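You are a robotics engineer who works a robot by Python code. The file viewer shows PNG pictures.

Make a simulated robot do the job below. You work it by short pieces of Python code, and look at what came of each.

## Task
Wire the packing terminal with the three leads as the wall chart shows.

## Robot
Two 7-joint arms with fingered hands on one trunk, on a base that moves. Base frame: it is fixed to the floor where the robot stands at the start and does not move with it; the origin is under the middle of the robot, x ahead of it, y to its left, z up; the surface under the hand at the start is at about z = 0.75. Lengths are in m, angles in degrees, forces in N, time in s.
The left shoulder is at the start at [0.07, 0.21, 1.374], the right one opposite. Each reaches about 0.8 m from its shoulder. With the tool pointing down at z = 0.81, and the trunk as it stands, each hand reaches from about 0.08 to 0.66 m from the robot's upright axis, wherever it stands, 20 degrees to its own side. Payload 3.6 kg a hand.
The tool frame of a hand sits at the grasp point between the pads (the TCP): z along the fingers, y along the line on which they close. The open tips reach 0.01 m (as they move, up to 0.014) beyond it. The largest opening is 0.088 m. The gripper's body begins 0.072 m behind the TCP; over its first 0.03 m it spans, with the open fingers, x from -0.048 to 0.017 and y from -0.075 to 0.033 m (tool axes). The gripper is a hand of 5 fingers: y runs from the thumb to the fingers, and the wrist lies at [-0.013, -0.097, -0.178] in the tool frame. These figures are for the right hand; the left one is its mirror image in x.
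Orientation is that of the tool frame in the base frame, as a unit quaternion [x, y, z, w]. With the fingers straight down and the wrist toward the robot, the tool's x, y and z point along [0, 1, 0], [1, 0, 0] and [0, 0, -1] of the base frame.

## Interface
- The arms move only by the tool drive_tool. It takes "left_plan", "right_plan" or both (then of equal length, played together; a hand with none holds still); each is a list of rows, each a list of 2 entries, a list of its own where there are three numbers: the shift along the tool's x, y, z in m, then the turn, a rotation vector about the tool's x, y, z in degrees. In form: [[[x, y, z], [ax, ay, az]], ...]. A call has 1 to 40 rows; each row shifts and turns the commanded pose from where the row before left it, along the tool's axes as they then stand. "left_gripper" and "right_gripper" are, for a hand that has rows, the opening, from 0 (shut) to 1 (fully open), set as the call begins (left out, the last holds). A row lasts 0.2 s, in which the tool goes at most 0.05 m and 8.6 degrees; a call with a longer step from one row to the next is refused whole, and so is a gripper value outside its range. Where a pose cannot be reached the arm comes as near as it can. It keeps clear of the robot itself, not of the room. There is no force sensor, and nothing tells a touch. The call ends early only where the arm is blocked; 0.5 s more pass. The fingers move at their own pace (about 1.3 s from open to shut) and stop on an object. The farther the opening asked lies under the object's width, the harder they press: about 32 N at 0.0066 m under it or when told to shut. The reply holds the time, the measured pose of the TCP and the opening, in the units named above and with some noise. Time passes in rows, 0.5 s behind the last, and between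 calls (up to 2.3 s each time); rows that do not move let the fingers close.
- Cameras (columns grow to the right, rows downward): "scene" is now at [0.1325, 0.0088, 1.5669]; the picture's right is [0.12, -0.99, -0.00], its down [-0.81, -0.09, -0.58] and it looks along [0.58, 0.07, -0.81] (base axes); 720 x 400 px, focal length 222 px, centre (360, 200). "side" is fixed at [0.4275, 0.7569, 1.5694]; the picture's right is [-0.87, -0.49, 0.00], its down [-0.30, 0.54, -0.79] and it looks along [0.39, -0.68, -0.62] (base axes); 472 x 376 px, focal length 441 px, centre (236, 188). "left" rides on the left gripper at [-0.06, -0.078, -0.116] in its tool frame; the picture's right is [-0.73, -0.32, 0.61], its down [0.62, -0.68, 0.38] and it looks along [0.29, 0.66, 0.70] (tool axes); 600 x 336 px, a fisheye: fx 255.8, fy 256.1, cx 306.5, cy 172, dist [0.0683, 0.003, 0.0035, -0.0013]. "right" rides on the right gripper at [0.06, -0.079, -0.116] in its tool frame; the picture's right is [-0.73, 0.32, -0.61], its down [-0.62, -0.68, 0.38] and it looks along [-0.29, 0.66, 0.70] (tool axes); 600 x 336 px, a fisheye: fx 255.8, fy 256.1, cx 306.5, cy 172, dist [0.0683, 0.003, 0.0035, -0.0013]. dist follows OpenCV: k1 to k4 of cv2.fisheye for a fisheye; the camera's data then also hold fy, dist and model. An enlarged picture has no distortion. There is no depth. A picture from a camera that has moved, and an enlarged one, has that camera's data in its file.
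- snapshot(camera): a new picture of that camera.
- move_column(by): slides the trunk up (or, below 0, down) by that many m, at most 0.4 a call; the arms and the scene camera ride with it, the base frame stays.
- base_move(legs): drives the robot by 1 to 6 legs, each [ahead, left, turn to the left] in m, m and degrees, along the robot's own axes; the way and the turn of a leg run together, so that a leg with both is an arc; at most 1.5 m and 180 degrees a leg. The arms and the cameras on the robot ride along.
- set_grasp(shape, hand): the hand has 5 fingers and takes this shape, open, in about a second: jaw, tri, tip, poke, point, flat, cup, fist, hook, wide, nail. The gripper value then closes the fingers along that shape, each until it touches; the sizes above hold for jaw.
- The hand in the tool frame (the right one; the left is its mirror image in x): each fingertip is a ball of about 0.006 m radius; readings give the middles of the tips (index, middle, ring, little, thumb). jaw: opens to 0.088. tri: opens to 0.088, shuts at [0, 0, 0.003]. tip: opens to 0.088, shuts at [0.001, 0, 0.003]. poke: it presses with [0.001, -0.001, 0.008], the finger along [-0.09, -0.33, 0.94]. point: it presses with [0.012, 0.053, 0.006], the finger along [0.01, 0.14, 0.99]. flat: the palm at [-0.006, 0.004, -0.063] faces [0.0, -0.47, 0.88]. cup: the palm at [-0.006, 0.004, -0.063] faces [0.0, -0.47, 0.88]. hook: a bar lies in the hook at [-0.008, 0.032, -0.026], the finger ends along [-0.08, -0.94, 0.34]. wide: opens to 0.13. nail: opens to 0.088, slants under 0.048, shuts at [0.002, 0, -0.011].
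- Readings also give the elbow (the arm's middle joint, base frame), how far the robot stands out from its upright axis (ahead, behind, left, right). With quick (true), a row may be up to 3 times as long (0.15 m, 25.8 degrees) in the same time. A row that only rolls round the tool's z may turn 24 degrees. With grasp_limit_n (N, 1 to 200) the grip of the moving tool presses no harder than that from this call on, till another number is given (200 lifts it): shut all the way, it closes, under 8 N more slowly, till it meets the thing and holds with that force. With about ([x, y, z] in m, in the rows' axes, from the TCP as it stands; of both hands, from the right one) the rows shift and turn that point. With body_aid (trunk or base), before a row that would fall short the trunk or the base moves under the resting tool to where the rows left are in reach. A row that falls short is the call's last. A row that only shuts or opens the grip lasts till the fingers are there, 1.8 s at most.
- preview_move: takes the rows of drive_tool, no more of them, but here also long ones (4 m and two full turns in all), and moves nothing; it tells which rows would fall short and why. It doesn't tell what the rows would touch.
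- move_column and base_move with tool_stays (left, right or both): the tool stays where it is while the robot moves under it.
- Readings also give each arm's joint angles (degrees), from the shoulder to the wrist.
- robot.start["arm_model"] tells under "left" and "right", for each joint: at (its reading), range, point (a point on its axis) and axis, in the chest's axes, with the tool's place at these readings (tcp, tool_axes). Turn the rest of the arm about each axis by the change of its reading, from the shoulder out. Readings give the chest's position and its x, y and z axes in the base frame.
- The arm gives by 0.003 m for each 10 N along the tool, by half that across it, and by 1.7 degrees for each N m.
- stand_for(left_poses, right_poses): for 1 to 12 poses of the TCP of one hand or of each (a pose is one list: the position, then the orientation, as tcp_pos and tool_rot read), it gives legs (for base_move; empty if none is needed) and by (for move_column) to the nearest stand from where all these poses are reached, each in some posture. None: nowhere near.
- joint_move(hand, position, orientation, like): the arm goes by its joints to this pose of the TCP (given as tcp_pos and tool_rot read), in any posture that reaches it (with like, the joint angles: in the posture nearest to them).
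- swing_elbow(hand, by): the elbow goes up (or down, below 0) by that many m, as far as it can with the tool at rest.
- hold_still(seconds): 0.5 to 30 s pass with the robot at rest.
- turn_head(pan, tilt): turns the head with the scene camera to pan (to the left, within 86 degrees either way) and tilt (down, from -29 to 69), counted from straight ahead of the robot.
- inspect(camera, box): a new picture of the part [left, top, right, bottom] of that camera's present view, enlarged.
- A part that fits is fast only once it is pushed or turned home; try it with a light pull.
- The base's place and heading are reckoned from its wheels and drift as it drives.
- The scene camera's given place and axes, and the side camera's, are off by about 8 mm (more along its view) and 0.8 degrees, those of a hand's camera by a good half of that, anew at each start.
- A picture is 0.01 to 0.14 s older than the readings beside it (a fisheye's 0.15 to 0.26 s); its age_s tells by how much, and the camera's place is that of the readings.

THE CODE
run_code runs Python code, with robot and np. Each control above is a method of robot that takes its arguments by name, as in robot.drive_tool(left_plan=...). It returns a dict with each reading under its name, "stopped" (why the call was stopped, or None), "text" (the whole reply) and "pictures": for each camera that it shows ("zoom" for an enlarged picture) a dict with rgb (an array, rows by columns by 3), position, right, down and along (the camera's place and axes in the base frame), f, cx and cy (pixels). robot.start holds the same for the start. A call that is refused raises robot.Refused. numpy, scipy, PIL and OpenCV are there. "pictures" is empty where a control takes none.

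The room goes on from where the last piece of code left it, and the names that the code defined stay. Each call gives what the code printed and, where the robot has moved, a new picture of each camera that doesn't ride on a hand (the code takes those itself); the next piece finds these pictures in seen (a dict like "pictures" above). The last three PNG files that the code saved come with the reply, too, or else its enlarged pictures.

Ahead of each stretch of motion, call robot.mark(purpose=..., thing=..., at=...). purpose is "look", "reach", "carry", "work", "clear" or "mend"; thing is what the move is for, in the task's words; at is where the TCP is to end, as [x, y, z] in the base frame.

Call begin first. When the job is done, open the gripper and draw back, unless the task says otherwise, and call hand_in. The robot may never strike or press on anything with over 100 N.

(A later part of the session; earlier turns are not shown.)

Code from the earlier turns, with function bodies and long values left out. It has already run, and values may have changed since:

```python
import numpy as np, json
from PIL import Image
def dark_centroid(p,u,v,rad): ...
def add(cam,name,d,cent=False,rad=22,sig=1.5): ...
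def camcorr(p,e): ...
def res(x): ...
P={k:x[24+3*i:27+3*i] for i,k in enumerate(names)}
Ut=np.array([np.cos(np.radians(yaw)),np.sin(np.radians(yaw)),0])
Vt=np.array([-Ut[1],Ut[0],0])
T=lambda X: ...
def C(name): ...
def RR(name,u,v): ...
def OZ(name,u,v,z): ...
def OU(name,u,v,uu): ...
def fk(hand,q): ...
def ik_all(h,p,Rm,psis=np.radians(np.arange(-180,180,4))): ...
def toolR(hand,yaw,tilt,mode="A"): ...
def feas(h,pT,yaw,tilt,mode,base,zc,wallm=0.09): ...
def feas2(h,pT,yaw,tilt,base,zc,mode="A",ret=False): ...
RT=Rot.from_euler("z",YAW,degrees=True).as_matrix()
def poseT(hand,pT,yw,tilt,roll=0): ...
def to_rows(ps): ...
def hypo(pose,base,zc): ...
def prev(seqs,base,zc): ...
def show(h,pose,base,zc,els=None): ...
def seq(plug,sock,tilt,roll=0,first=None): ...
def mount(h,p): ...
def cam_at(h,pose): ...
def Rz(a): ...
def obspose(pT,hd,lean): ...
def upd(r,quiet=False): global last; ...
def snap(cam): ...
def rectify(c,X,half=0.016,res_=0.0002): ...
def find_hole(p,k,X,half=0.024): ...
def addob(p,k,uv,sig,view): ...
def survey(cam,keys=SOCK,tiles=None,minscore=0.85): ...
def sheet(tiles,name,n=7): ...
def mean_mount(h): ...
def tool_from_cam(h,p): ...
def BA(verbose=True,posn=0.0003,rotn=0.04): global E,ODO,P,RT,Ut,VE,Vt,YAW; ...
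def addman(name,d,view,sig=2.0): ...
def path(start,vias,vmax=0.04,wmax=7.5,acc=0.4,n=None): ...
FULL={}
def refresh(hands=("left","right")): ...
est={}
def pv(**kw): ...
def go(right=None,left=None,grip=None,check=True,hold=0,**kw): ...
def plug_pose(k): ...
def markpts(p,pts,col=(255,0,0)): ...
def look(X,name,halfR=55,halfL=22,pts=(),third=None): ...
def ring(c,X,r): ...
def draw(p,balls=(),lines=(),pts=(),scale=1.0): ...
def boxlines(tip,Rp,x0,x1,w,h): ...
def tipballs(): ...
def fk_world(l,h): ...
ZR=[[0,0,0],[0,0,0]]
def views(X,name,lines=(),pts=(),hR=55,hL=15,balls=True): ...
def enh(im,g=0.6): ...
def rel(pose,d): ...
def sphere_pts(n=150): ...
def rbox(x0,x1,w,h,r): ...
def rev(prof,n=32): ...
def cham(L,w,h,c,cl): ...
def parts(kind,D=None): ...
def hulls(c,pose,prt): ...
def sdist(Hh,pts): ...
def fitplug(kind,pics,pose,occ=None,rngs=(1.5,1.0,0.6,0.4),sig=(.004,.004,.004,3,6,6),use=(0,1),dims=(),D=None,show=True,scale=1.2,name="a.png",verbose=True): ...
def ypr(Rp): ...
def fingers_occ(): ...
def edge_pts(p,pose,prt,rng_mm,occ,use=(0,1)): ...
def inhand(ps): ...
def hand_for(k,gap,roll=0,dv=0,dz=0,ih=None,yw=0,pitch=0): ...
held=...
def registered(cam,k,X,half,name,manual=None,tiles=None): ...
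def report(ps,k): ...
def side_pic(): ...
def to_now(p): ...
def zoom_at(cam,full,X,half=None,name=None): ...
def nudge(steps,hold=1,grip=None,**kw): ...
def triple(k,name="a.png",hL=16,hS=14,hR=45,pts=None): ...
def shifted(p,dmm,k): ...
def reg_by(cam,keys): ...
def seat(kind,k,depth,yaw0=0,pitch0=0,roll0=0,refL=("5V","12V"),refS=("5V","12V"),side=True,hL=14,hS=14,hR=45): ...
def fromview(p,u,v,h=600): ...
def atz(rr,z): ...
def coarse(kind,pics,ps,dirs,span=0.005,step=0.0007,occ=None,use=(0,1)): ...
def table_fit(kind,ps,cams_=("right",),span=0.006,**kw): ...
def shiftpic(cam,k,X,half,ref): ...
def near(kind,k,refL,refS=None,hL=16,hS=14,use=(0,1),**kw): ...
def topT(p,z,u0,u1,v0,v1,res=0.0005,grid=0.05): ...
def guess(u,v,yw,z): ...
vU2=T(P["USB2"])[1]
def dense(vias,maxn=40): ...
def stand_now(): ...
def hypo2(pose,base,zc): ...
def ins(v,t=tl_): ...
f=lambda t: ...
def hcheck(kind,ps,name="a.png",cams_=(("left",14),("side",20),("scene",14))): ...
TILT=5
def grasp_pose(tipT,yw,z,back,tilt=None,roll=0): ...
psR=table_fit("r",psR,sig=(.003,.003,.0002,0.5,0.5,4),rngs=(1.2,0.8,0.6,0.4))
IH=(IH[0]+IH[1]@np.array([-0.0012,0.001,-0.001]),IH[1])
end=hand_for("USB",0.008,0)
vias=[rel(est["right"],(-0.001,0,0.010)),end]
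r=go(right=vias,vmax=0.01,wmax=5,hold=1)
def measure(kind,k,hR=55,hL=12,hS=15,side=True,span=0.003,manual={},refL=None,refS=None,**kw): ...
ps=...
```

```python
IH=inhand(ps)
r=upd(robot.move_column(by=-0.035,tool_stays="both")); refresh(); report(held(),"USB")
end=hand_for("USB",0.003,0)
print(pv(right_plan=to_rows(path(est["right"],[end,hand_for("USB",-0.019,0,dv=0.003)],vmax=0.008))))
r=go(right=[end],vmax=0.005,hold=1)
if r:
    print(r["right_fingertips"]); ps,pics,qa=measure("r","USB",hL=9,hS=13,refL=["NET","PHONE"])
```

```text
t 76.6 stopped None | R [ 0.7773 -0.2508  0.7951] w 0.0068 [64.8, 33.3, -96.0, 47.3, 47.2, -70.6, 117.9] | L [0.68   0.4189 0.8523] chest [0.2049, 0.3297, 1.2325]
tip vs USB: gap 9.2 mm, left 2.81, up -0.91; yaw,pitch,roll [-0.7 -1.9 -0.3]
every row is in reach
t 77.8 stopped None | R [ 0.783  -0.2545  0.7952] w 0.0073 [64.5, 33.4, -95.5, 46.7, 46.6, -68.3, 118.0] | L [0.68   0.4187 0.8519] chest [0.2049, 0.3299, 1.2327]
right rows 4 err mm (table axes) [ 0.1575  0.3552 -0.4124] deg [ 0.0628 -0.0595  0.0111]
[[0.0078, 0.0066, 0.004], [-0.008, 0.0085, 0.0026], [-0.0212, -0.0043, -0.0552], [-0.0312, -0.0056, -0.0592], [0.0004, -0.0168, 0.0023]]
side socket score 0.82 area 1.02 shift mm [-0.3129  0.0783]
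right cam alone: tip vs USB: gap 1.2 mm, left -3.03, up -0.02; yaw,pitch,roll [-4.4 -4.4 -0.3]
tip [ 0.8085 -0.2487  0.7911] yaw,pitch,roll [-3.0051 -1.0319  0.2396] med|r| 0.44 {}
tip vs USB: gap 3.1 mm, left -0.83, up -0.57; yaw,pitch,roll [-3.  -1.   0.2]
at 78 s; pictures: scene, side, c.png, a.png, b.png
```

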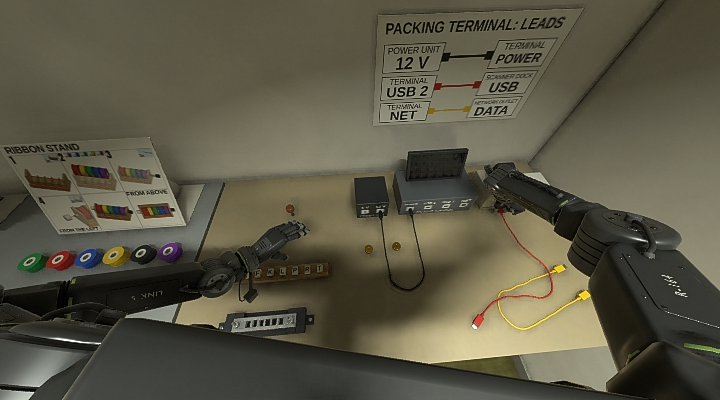

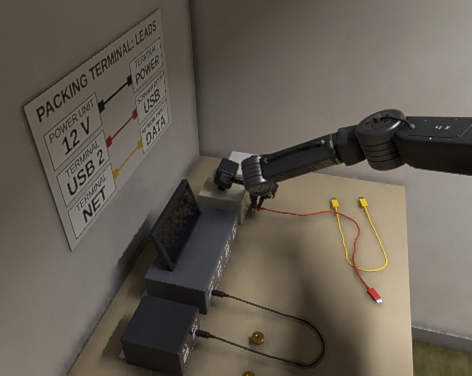

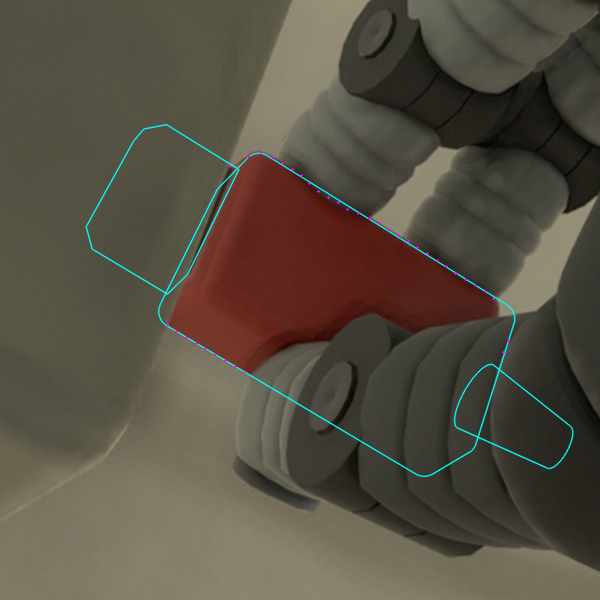

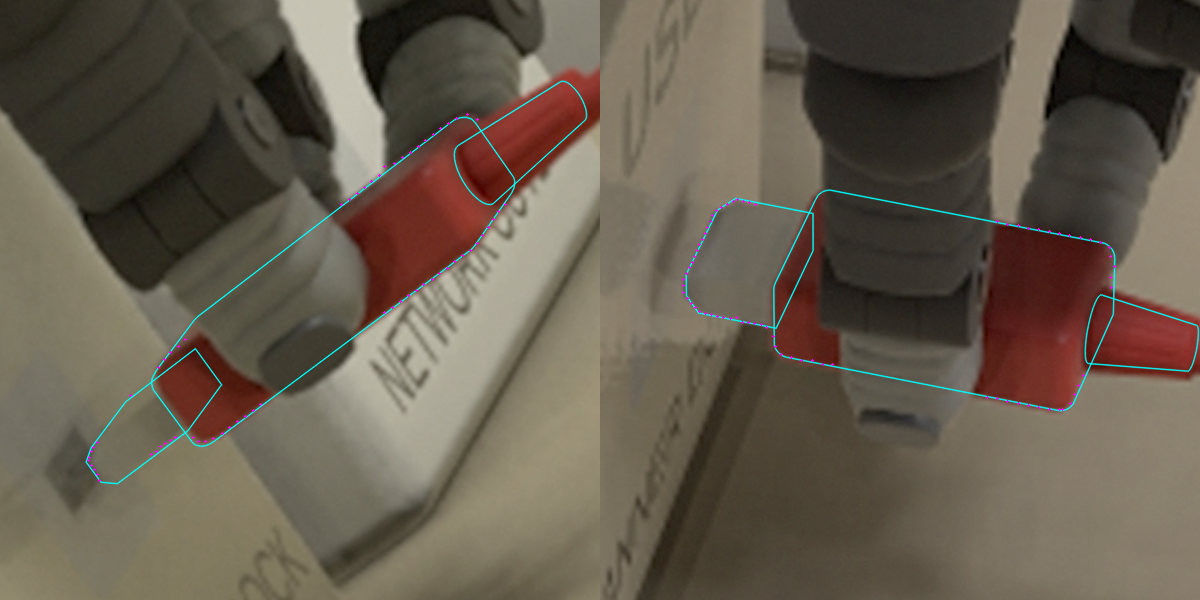

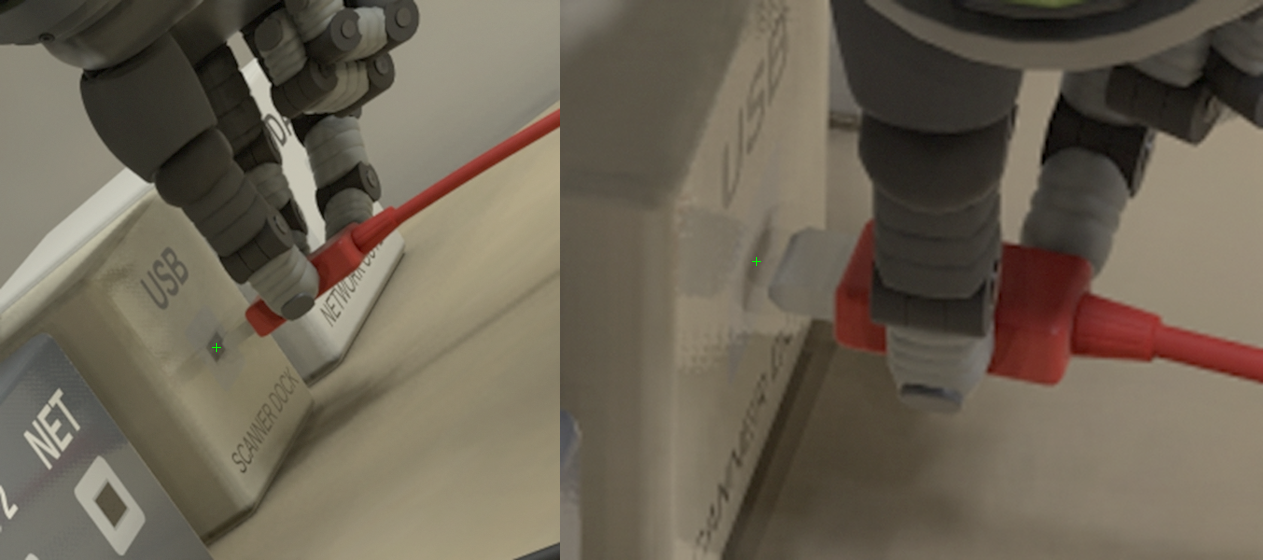

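```python
IH=inhand(ps)
robot.mark(purpose="work",thing="red lead's first plug into the scanner dock's USB socket",at=hand_for("USB",-0.0092,0)[0].tolist())
r=nudge([(0.5,0.0,0.6,0,0,2.5),(2,0,0),(2.5,0,0),(2.5,0,0)],hold=0)
def inside(kind,k,refL,refS,hL=9,hS=13,side=True,span=0.003,**kw):
    FULL["side"]=to_now(snap("side")); h=held(); mid=P[k]-0.018*Ut
    pics=[shiftpic("left",k,mid,hL,refL)]
    if side:
        p=zoom_at("side",FULL["side"],mid,hS,"side_m"); pics.append(shifted(p,refS,k))
    h=coarse(kind,pics,h,[Ut,Vt,np.array([0,0,1.])],span,0.001,use=(1,))
    ps=fitplug(kind,pics,h,rngs=(1.3,1.0,0.6,0.4),sig=(.004,.004,.004,2,3,3),use=(1,),**kw); report(ps,k)
    return ps
ps=inside("r","USB",["NET","PHONE"],(-0.3,0.05))
```

```text
t 79.0 stopped None | R [ 0.7888 -0.2552  0.7963] w 0.0073 [64.6, 32.5, -95.2, 44.7, 46.5, -66.6, 115.2] | L [0.6801 0.4194 0.8502] chest [0.2038, 0.3283, 1.2313]
asked [7.5 0.  0.6] moved [ 6.3968 -0.9078  0.9014] [[0.0078, 0.0066, 0.004], [-0.008, 0.0085, 0.0026]] [-0.0014, -0.0179, 0.003]
tip [ 0.8139 -0.2483  0.7917] yaw,pitch,roll [ 1.9468 -1.3232  0.1668] med|r| 0.25 {}
tip vs USB: gap -2.3 mm, left -0.43, up 0.03; yaw,pitch,roll [ 1.9 -1.3  0.2]
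at 79 s; pictures: scene, side, a.png
```

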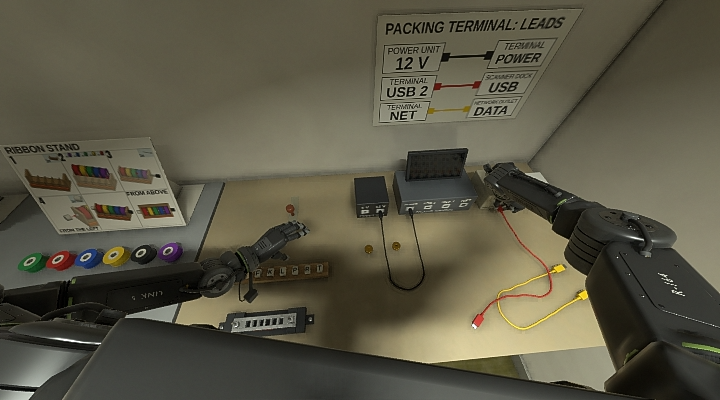

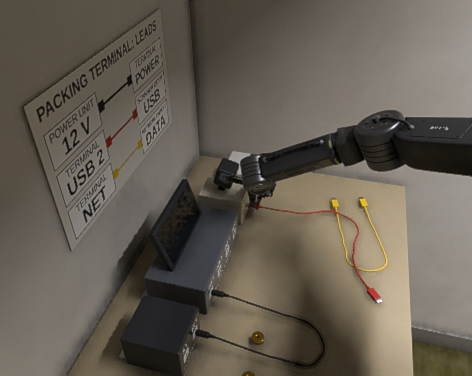

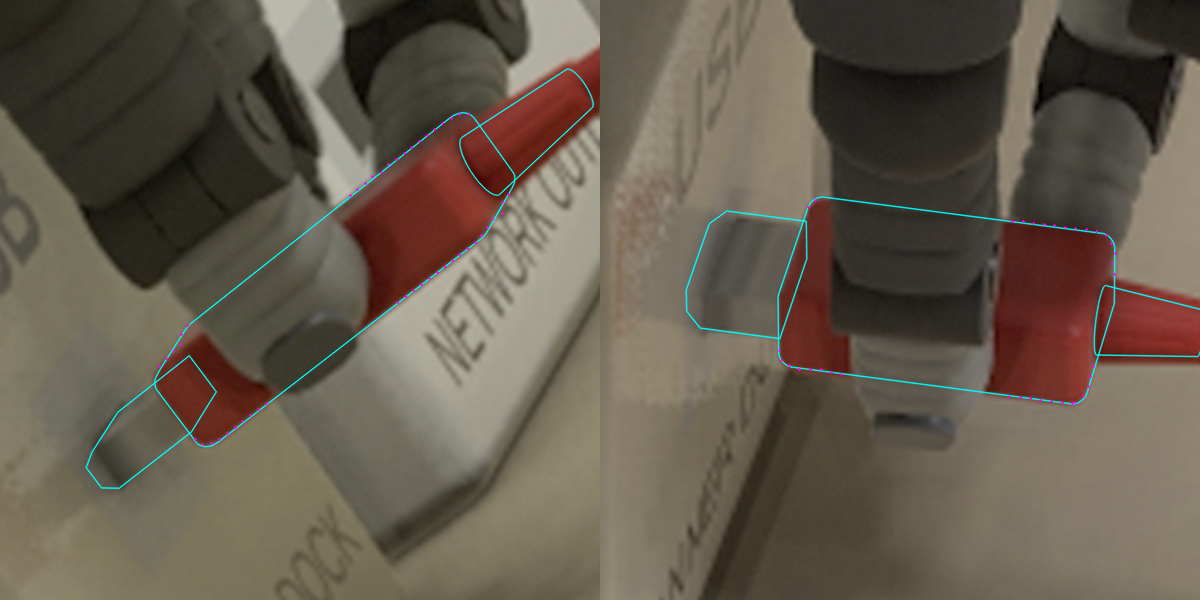

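```python
IH=inhand(ps)
r=nudge([(1.5,0.9,0),(3,0.7,0),(3,0.7,0)],hold=0,grip=0.0,grasp_limit_n=24)
ps=inside("r","USB",["NET","PHONE"],(-0.3,0.05),span=0.004)
```

```text
t 80.1 stopped None | R [ 0.7943 -0.254   0.7963] w 0.0048 [64.5, 30.5, -94.9, 41.3, 46.8, -66.1, 114.0] | L [0.6796 0.4182 0.8508] chest [0.2037, 0.328, 1.2339]
asked [7.5 2.3 0. ] moved [ 4.0979 -1.8228 -0.2221] [[0.0065, 0.0076, 0.0036], [-0.004, 0.0093, 0.0033]] [-0.003, -0.0153, 0.0022]
tip [ 0.8155 -0.2467  0.7921] yaw,pitch,roll [ 5.5134 -2.2296 -0.7113] med|r| 0.25 {}
tip vs USB: gap -3.9 mm, left 1.11, up 0.37; yaw,pitch,roll [ 5.5 -2.2 -0.7]
at 80 s; pictures: scene, side, a.png
```

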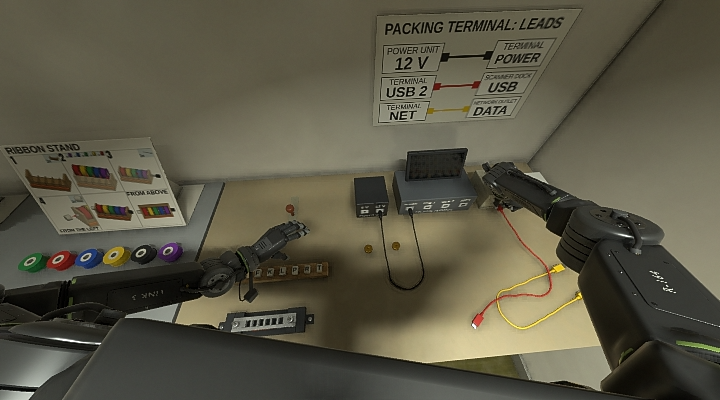

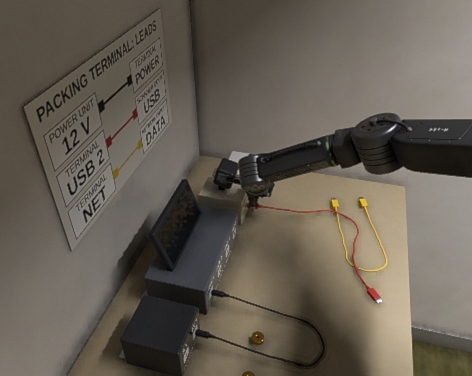

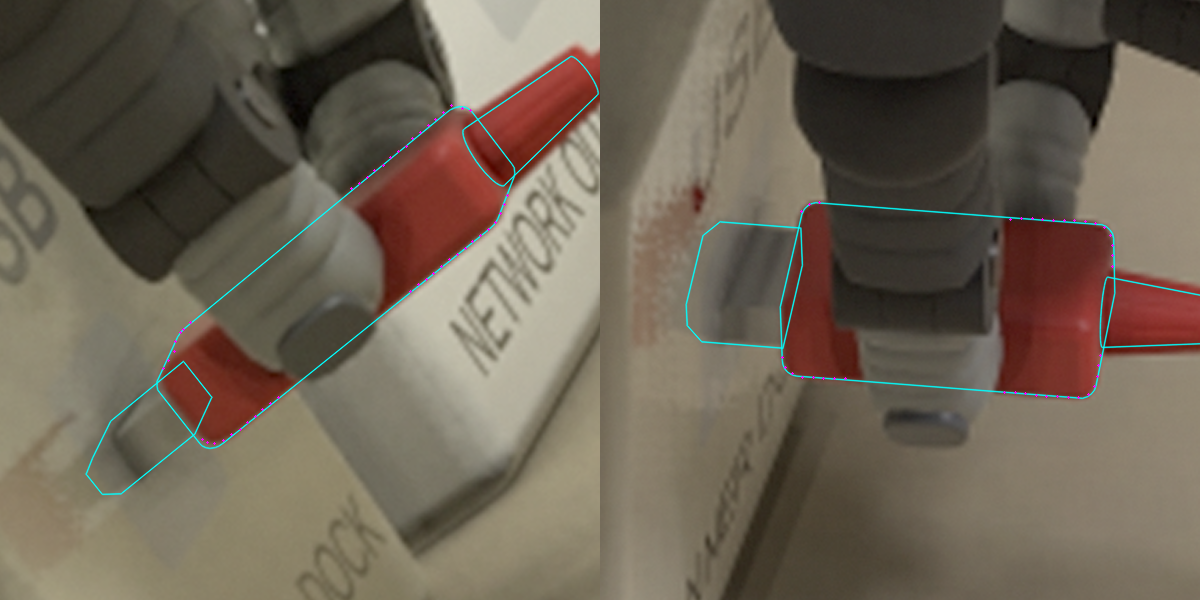

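```python
IH=inhand(ps)
r=nudge([(0,2.2,-0.3),(1,1.8,-0.3),(1.5,0.8,0)],hold=0)
ps=inside("r","USB",["NET","PHONE"],(-0.3,0.05),span=0.004)
```

```text
t 81.1 stopped None | R [ 0.7956 -0.2509  0.7971] w 0.0048 [64.5, 29.8, -94.8, 40.8, 46.7, -66.5, 114.1] | L [0.6793 0.4184 0.851 ] chest [0.2023, 0.3279, 1.2332]
asked [ 2.5  4.8 -0.6] moved [ 2.1914  6.0564 -0.6155] [[0.0062, 0.0079, 0.0038], [-0.008, 0.0069, 0.0032]] [0.0007, -0.0142, 0.0026]
tip [ 0.8178 -0.2477  0.7922] yaw,pitch,roll [-8.5708 -1.347  -0.5316] med|r| 0.24 {}
tip vs USB: gap -6.2 mm, left 0.19, up 0.56; yaw,pitch,roll [-8.6 -1.3 -0.5]
at 81 s; pictures: scene, side, a.png
```

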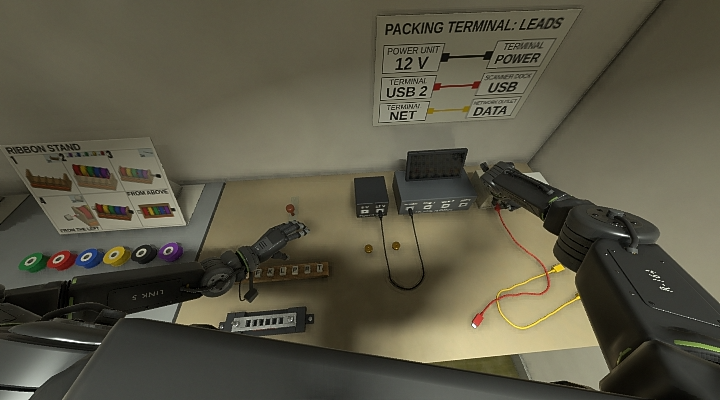

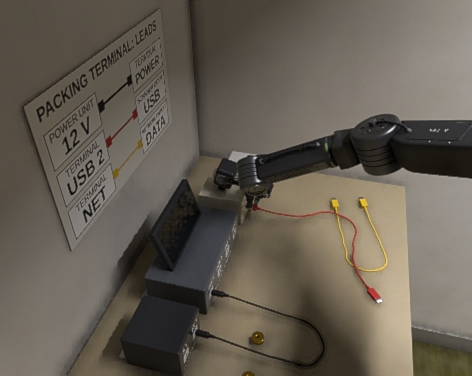

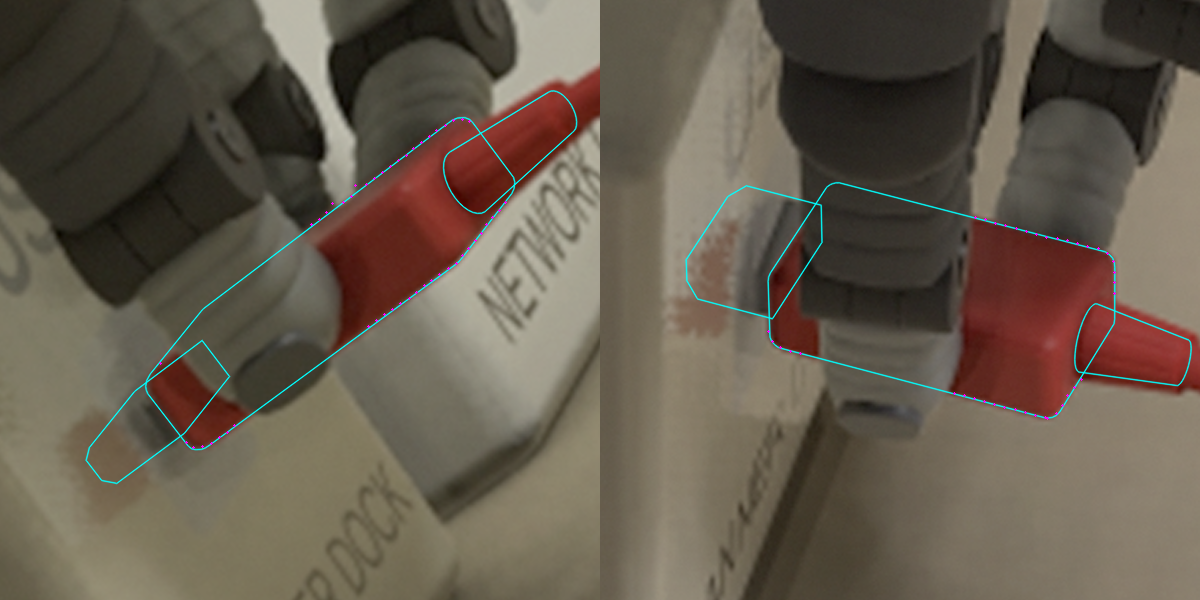

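```python
IH=inhand(ps)
r=nudge([(0.3,-1.6,0),(1.2,-0.5,0),(1.2,0,0)],hold=0)
ps=inside("r","USB",["NET","PHONE"],(-0.3,0.05),span=0.004)
```

```text
t 81.9 stopped None | R [ 0.7979 -0.2513  0.7964] w 0.0054 [64.4, 28.8, -94.5, 38.7, 47.0, -65.7, 112.9] | L [0.6793 0.4187 0.8509] chest [0.2023, 0.3282, 1.2332]
asked [ 2.7 -2.1  0. ] moved [ 3.0321 -0.9742  1.0941] [[0.0062, 0.0079, 0.0038], [-0.008, 0.0081, 0.0032]] [-0.0004, -0.0156, 0.0025]
tip [ 0.8201 -0.2478  0.7921] yaw,pitch,roll [-5.3645 -0.3803  0.3244] med|r| 0.24 {}
tip vs USB: gap -8.5 mm, left -0.00, up 0.40; yaw,pitch,roll [-5.4 -0.4  0.3]
at 82 s; pictures: scene, side, a.png
```

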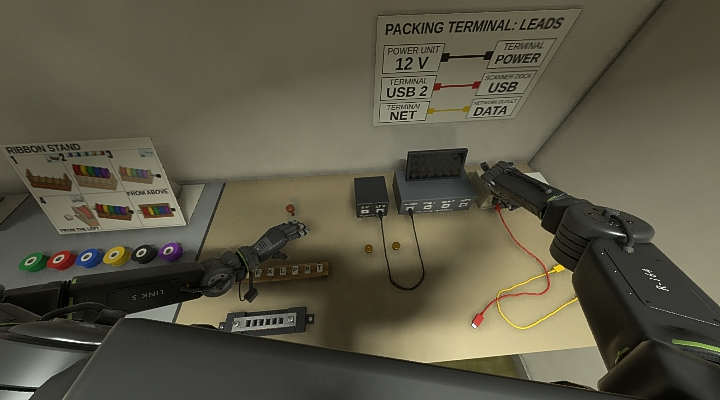

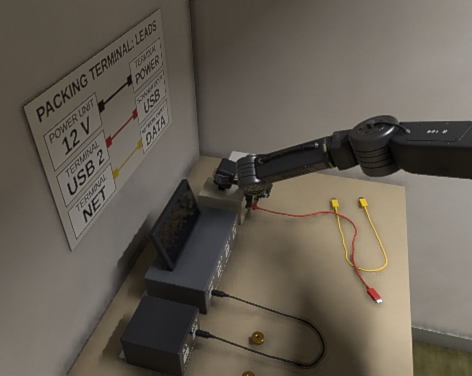

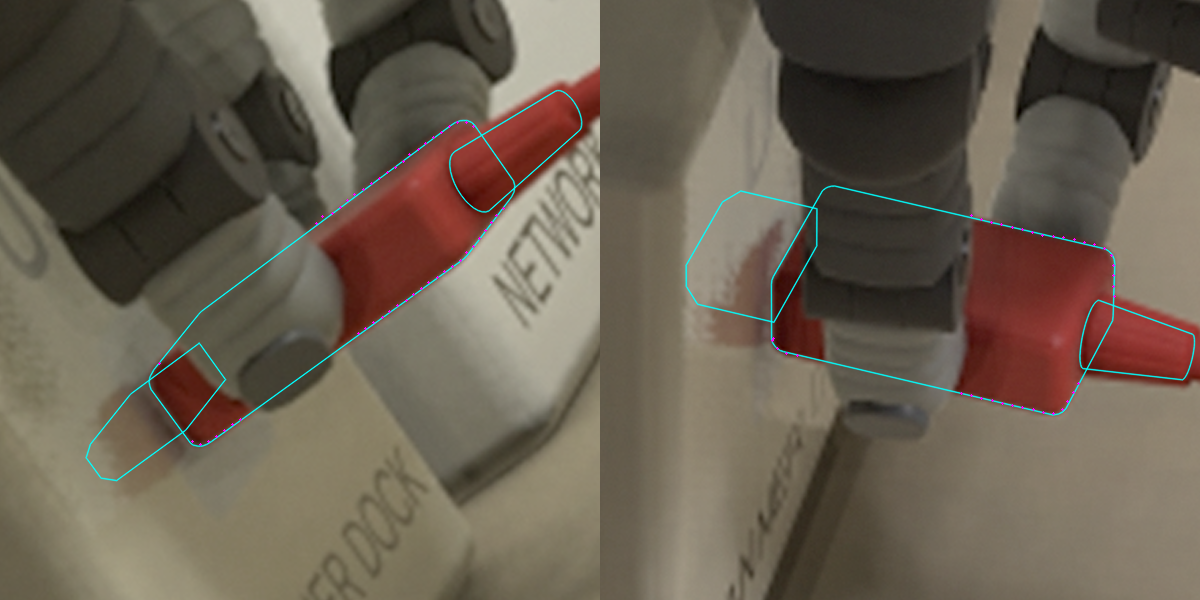

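```python
IH=inhand(ps)
r=nudge([(0.5,-1.3,0),(1.3,-0.4,0)],hold=0)
ps=inside("r","USB",["NET","PHONE"],(-0.3,0.05),span=0.003)
```

```text
t 82.7 stopped None | R [ 0.8006 -0.252   0.7957] w 0.0052 [64.3, 27.7, -94.2, 36.3, 47.4, -65.0, 111.7] | L [0.6789 0.4174 0.8521] chest [0.2009, 0.3282, 1.2332]
asked [ 1.8 -1.7  0. ] moved [ 0.8763 -1.0752 -0.9844] [[0.0062, 0.0067, 0.004], [-0.008, 0.0087, 0.0031]] [-0.0018, -0.0152, 0.0034]
tip [ 0.8208 -0.2472  0.792 ] yaw,pitch,roll [-0.363  -0.6663  0.1528] med|r| 0.23 {}
tip vs USB: gap -9.2 mm, left 0.69, up 0.30; yaw,pitch,roll [-0.4 -0.7  0.2]
at 83 s; pictures: scene, side, a.png
```

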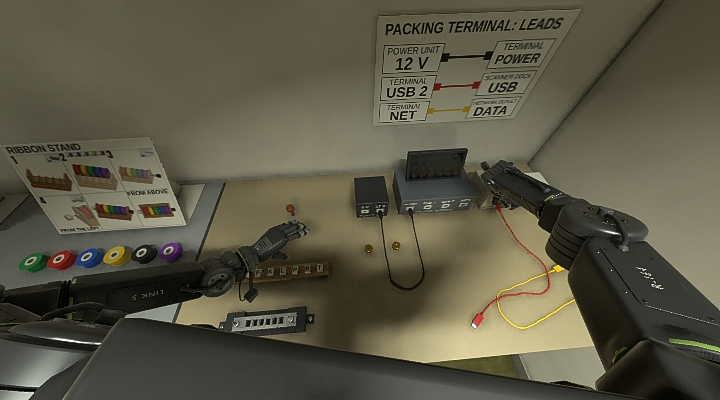

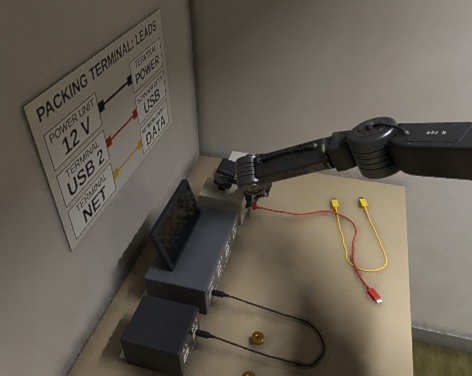

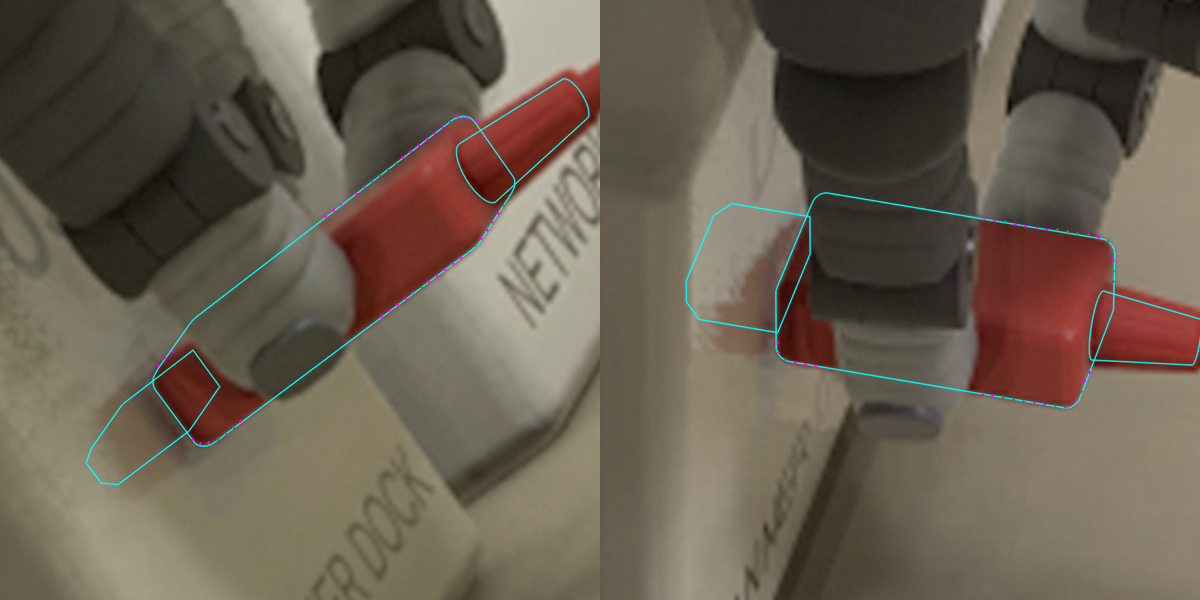

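```python
IH=inhand(ps)
robot.mark(purpose="work",thing="light pull on the red plug in the dock's USB socket",at=(est["right"][0]-0.002*Ut).tolist())
r=nudge([(-3.3,-1.3,0),(-3,-1.2,0),(-2,0,0)])
ps=inside("r","USB",["NET","PHONE"],(-0.3,0.05),span=0.003)
FULL["scene"]=snap("scene")
p=robot.inspect(camera="scene",box=[420,225,630,355])["pictures"]["zoom"]; p["cam"]="scene"
Image.fromarray(topT(p,0.754,0.38,0.78,-0.45,0.05)).save("top.png")
```

```text
t 83.5 stopped None | R [ 0.7979 -0.2535  0.7953] w 0.0055 [64.3, 30.1, -94.3, 40.6, 46.5, -65.7, 113.6] | L [0.6791 0.4182 0.8511] chest [0.2046, 0.3286, 1.2331]
asked [-8.3 -2.5  0. ] moved [-1.645  -0.3711 -0.3055] [[0.0072, 0.0069, 0.0037], [-0.008, 0.0087, 0.0031]] [-0.0006, -0.0152, 0.0031]
tip [ 0.8209 -0.2474  0.7918] yaw,pitch,roll [-0.7372 -0.0078  0.5557] med|r| 0.24 {}
tip vs USB: gap -9.3 mm, left 0.40, up 0.14; yaw,pitch,roll [-0.7 -0.   0.6]
at 84 s; pictures: scene, side, a.png, top.png
```

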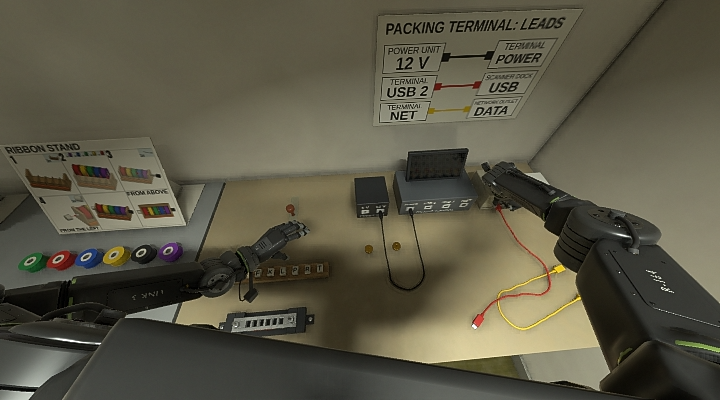

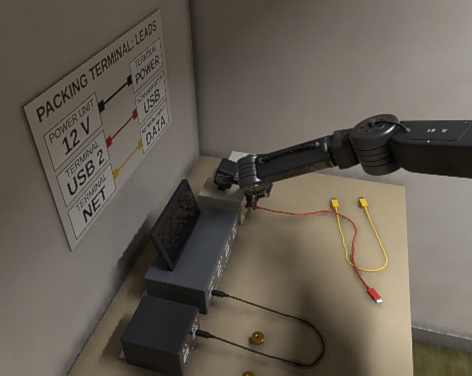

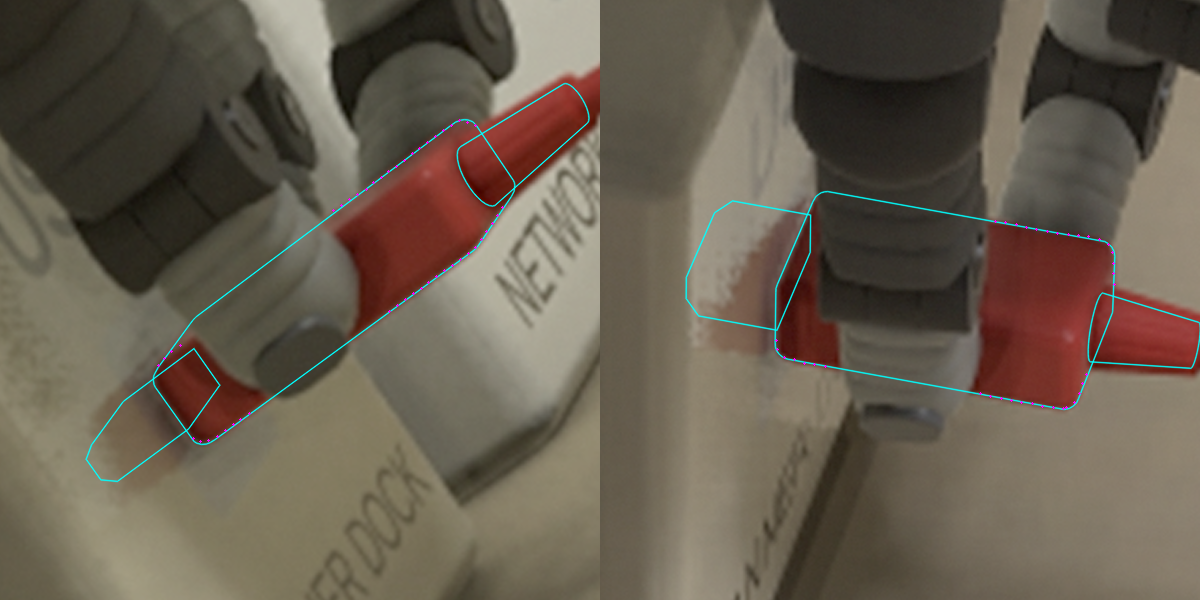

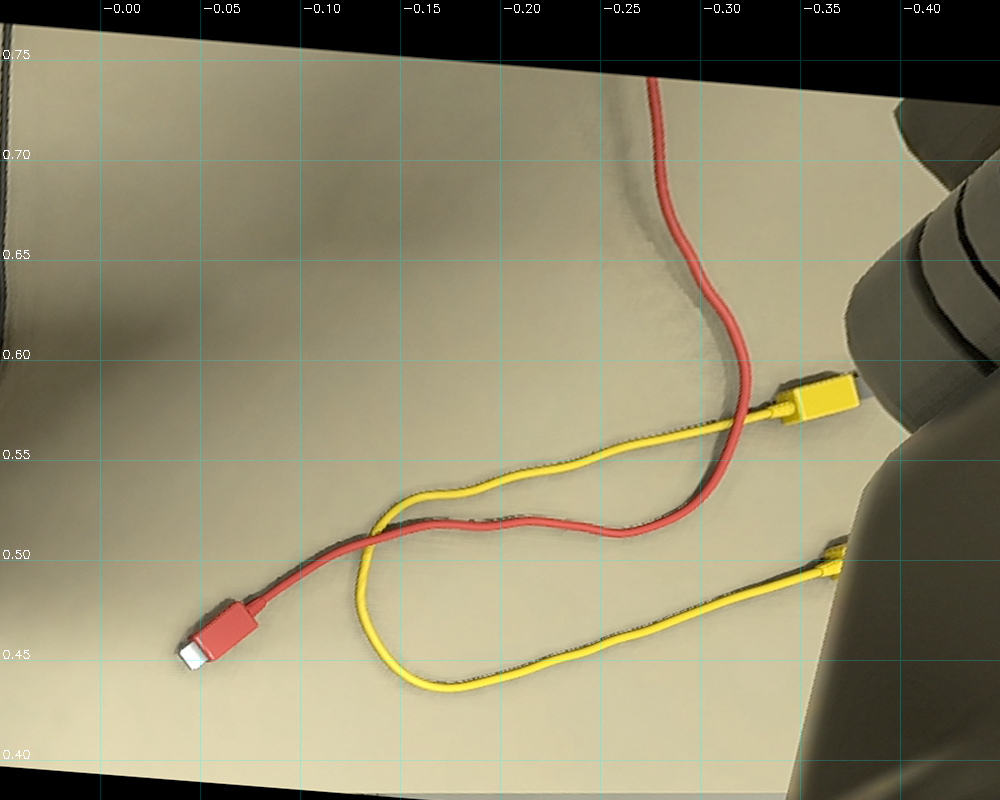

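```python
r=nudge([(-2.2,-0.5,0)])
ps=inside("r","USB",["NET","PHONE"],(-0.3,0.05),span=0.002,show=False)
FULL["scene"]=snap("scene")
psr2=table_fit("r",guess(0.448,-0.041,127,0.7563),cams_=("side","scene"),occ=[],sig=(.003,.003,.0005,0.5,0.5,4))
gq=grasp_pose(T(psr2[0]),ypr(psr2[1])[0],0.7595,0.0275,roll=-1.5); print(T(gq[0]))
o_=[rel(est["right"],(-0.010,0,0.03)),poseT("right",(0.72,-0.21,0.86),25,TILT),poseT("right",(0.56,-0.11,0.86),92,TILT),rel(gq,(0.004,-0.002,0.055)),gq]
c_=[rel(gq,(0,0,0.03)),poseT("right",(0.56,-0.04,0.84),80,TILT),poseT("right",(0.70,-0.06,0.825),15,TILT),poseT("right",(0.765,vU2-0.005,0.797),-6,TILT),poseT("right",(0.805,vU2-0.002,0.797),-6,TILT)]
rows=dense(o_+c_); print(len(rows),pv(right_plan=rows))
```

```text
t 84.0 stopped None | R [ 0.7975 -0.2529  0.7951] w 0.0055 [64.3, 30.9, -94.3, 42.1, 46.3, -66.0, 114.1] | L [0.6795 0.4182 0.8508] chest [0.2062, 0.3289, 1.2331]
asked [-2.2 -0.5  0. ] moved [-1.7384  0.1843  0.3936] [[0.0072, 0.0069, 0.0037], [-0.0081, 0.0078, 0.0034]] [0.0003, -0.0161, 0.0029]
tip [ 0.8208 -0.2475  0.7918] yaw,pitch,roll [-1.4355 -0.1444  0.5064] med|r| 0.23 {}
tip vs USB: gap -9.1 mm, left 0.40, up 0.15; yaw,pitch,roll [-1.4 -0.1  0.5]
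tip [ 0.4495 -0.0421  0.7556] yaw,pitch,roll [127.772    0.9957  -2.2084] med|r| 1.27 {}
[ 0.4663 -0.0639  0.7595]
37 every row is in reach
at 84 s; pictures: scene, side, a.png
```

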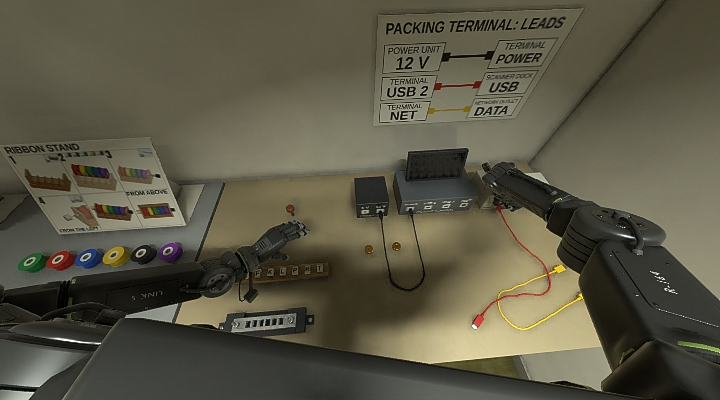

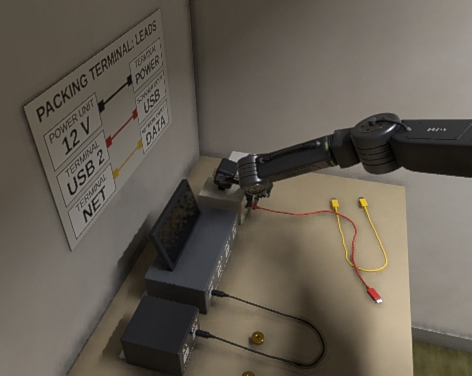

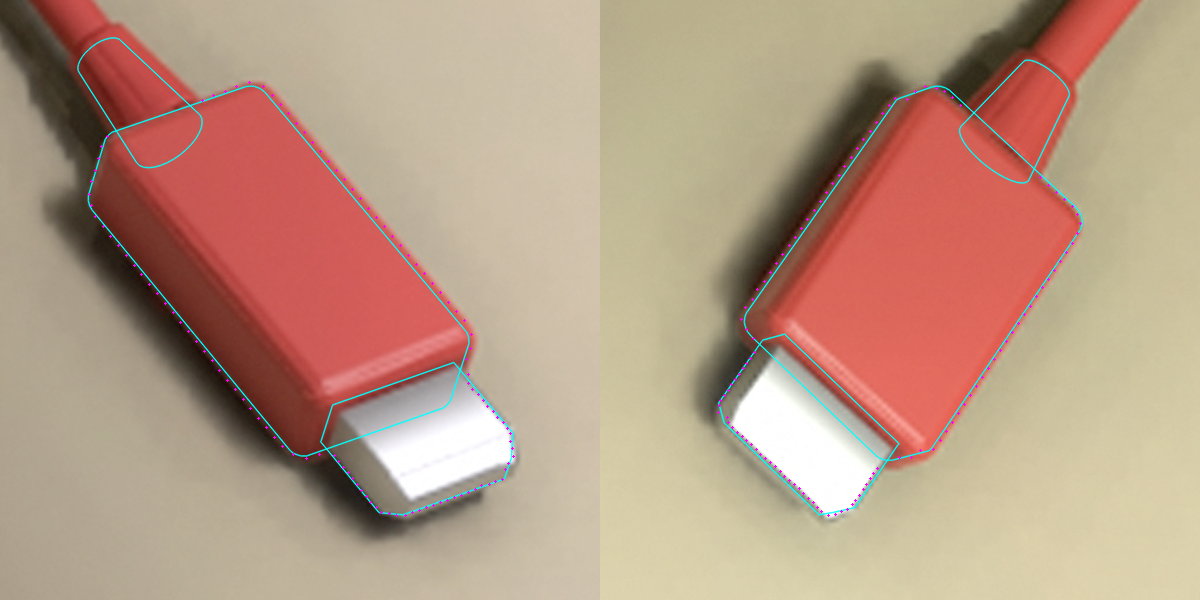

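```python
robot.mark(purpose="clear",thing="red plug in the dock's USB socket",at=o_[0][0].tolist())
r=upd(robot.drive_tool(right_plan=[ZR],right_gripper=0.34)); refresh()
o_=[rel(est["right"],(-0.010,0,0.03)),poseT("right",(0.72,-0.21,0.86),25,TILT),poseT("right",(0.56,-0.11,0.86),92,TILT),rel(gq,(0.004,-0.002,0.055)),rel(gq,(0,0,0.016))]
robot.mark(purpose="reach",thing="red lead's second plug",at=gq[0].tolist())
r=go(right=o_,hold=1)
if r:
    ps=table_fit("r",(np.r_[psr2[0][:2],0.7565],RT@Rz(ypr(psr2[1])[0])),sig=(.003,.003,.0002,0.3,0.3,4),rngs=(1.2,0.8,0.6,0.4)); hcheck("r",ps,name="b.png",cams_=(("left",14),("side",18),("scene",13)))
```

```text
t 85.7 stopped None | R [ 0.7945 -0.2527  0.7955] w 0.0313 [64.2, 31.0, -94.3, 42.2, 46.3, -66.1, 114.2] | L [0.679  0.4181 0.851 ] chest [0.2057, 0.3288, 1.2332]
t 90.8 stopped None | R [ 0.4657 -0.0629  0.7746] w 0.0315 [38.9, 85.3, -102.5, 117.3, 78.6, -1.5, -28.1] | L [0.6788 0.4177 0.8511] chest [0.2032, 0.329, 1.2304]
right rows 22 err mm (table axes) [-1.7198  0.7406 -0.5644] deg [ 0.1909 -0.1034  0.2059]
tip [ 0.4479 -0.0432  0.7566] yaw,pitch,roll [128.9087   0.0212  -0.0791] med|r| 0.54 {}
at 91 s; pictures: scene, side, a.png, b.png
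```

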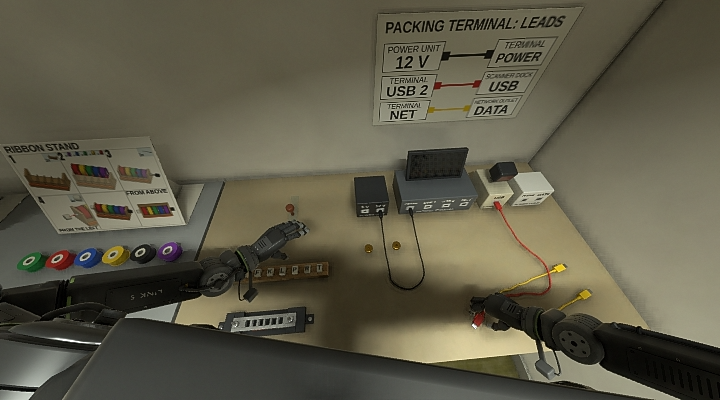

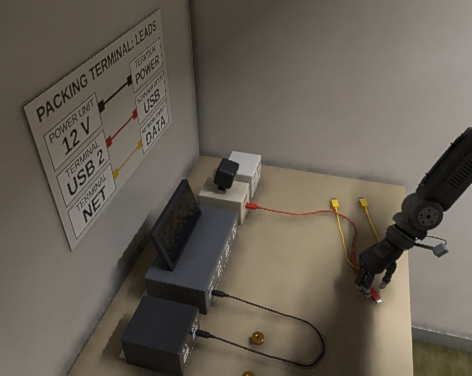

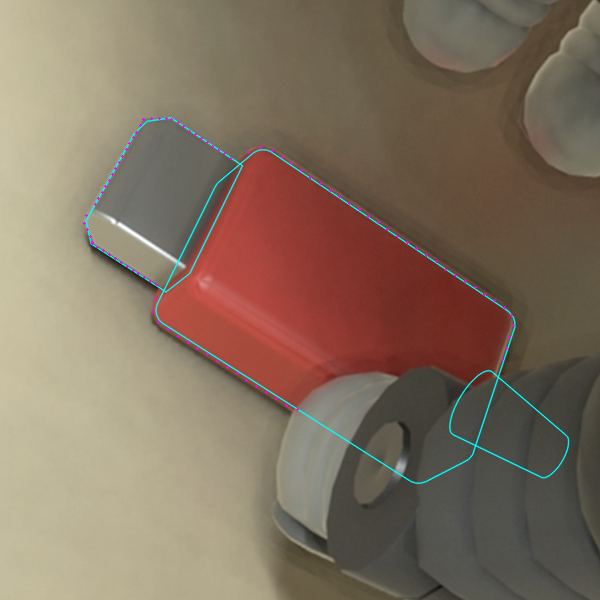

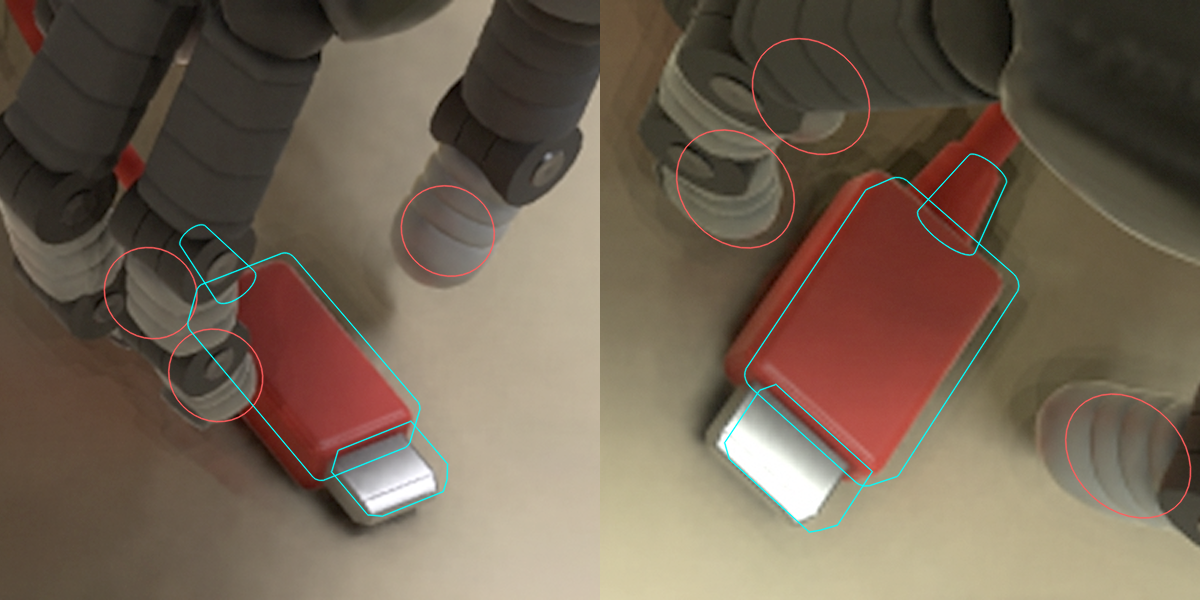

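```python
gq=grasp_pose(T(ps[0]),ypr(ps[1])[0],0.7590,0.0275,roll=-1.0)
c_=[rel(gq,(0,0,0.03)),poseT("right",(0.56,-0.04,0.84),80,TILT),poseT("right",(0.70,-0.06,0.825),15,TILT),poseT("right",(0.765,vU2-0.005,0.797),-6,TILT),poseT("right",(0.805,vU2-0.002,0.797),-6,TILT)]
t_=pv(right_plan=to_rows(path(est["right"],[gq]+c_))); print(t_)
if t_.startswith("every"):
    robot.mark(purpose="reach",thing="red lead's second plug",at=gq[0].tolist())
    r=go(right=[gq],vmax=0.008)
    e=T(est["right"][0]-gq[0])*1000
    if np.hypot(e[0],e[1])<2.5 and e[2]<2:
        r=nudge([(0,0,0.4),(0,0,0.5)],hold=4,grip=0.0,grasp_limit_n=10)
        ps=table_fit("r",ps,sig=(.003,.003,.0005,2,1.5,4),rngs=(1.2,0.8,0.6,0.4)); IH=inhand(ps); print(IH[0]*1000,IH[1][:,0])
        hcheck("r",ps,name="b.png",cams_=(("side",14),("scene",12)))
```

```text
every row is in reach
t 92.1 stopped None | R [ 0.4662 -0.0638  0.7604] w 0.0314 [49.2, 81.8, -115.1, 113.7, 78.9, 1.0, -28.2] | L [0.679  0.4179 0.851 ] chest [0.2028, 0.3284, 1.2328]
right rows 4 err mm (table axes) [1.0493 0.4167 1.5613] deg [-0.1669 -0.2612 -0.0696]
t 93.9 stopped None | R [ 0.4667 -0.0632  0.76  ] w 0.0103 [49.3, 81.9, -115.1, 113.8, 78.9, 0.8, -28.1] | L [0.6809 0.4179 0.8518] chest [0.2026, 0.3281, 1.2328]
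asked [0.  0.  0.9] moved [-0.4007 -0.4364  0.2881] [[0.0078, 0.0111, 0.0044], [-0.0082, 0.0098, 0.0025]] [-0.0008, -0.0149, 0.0029]
tip [ 0.4463 -0.0434  0.7568] yaw,pitch,roll [130.8475  -0.0385  -1.6415] med|r| 0.68 {}
[28.2902 -1.955   6.3787] [ 0.9959 -0.0356  0.0828]
at 94 s; pictures: scene, side, a.png, b.png
```

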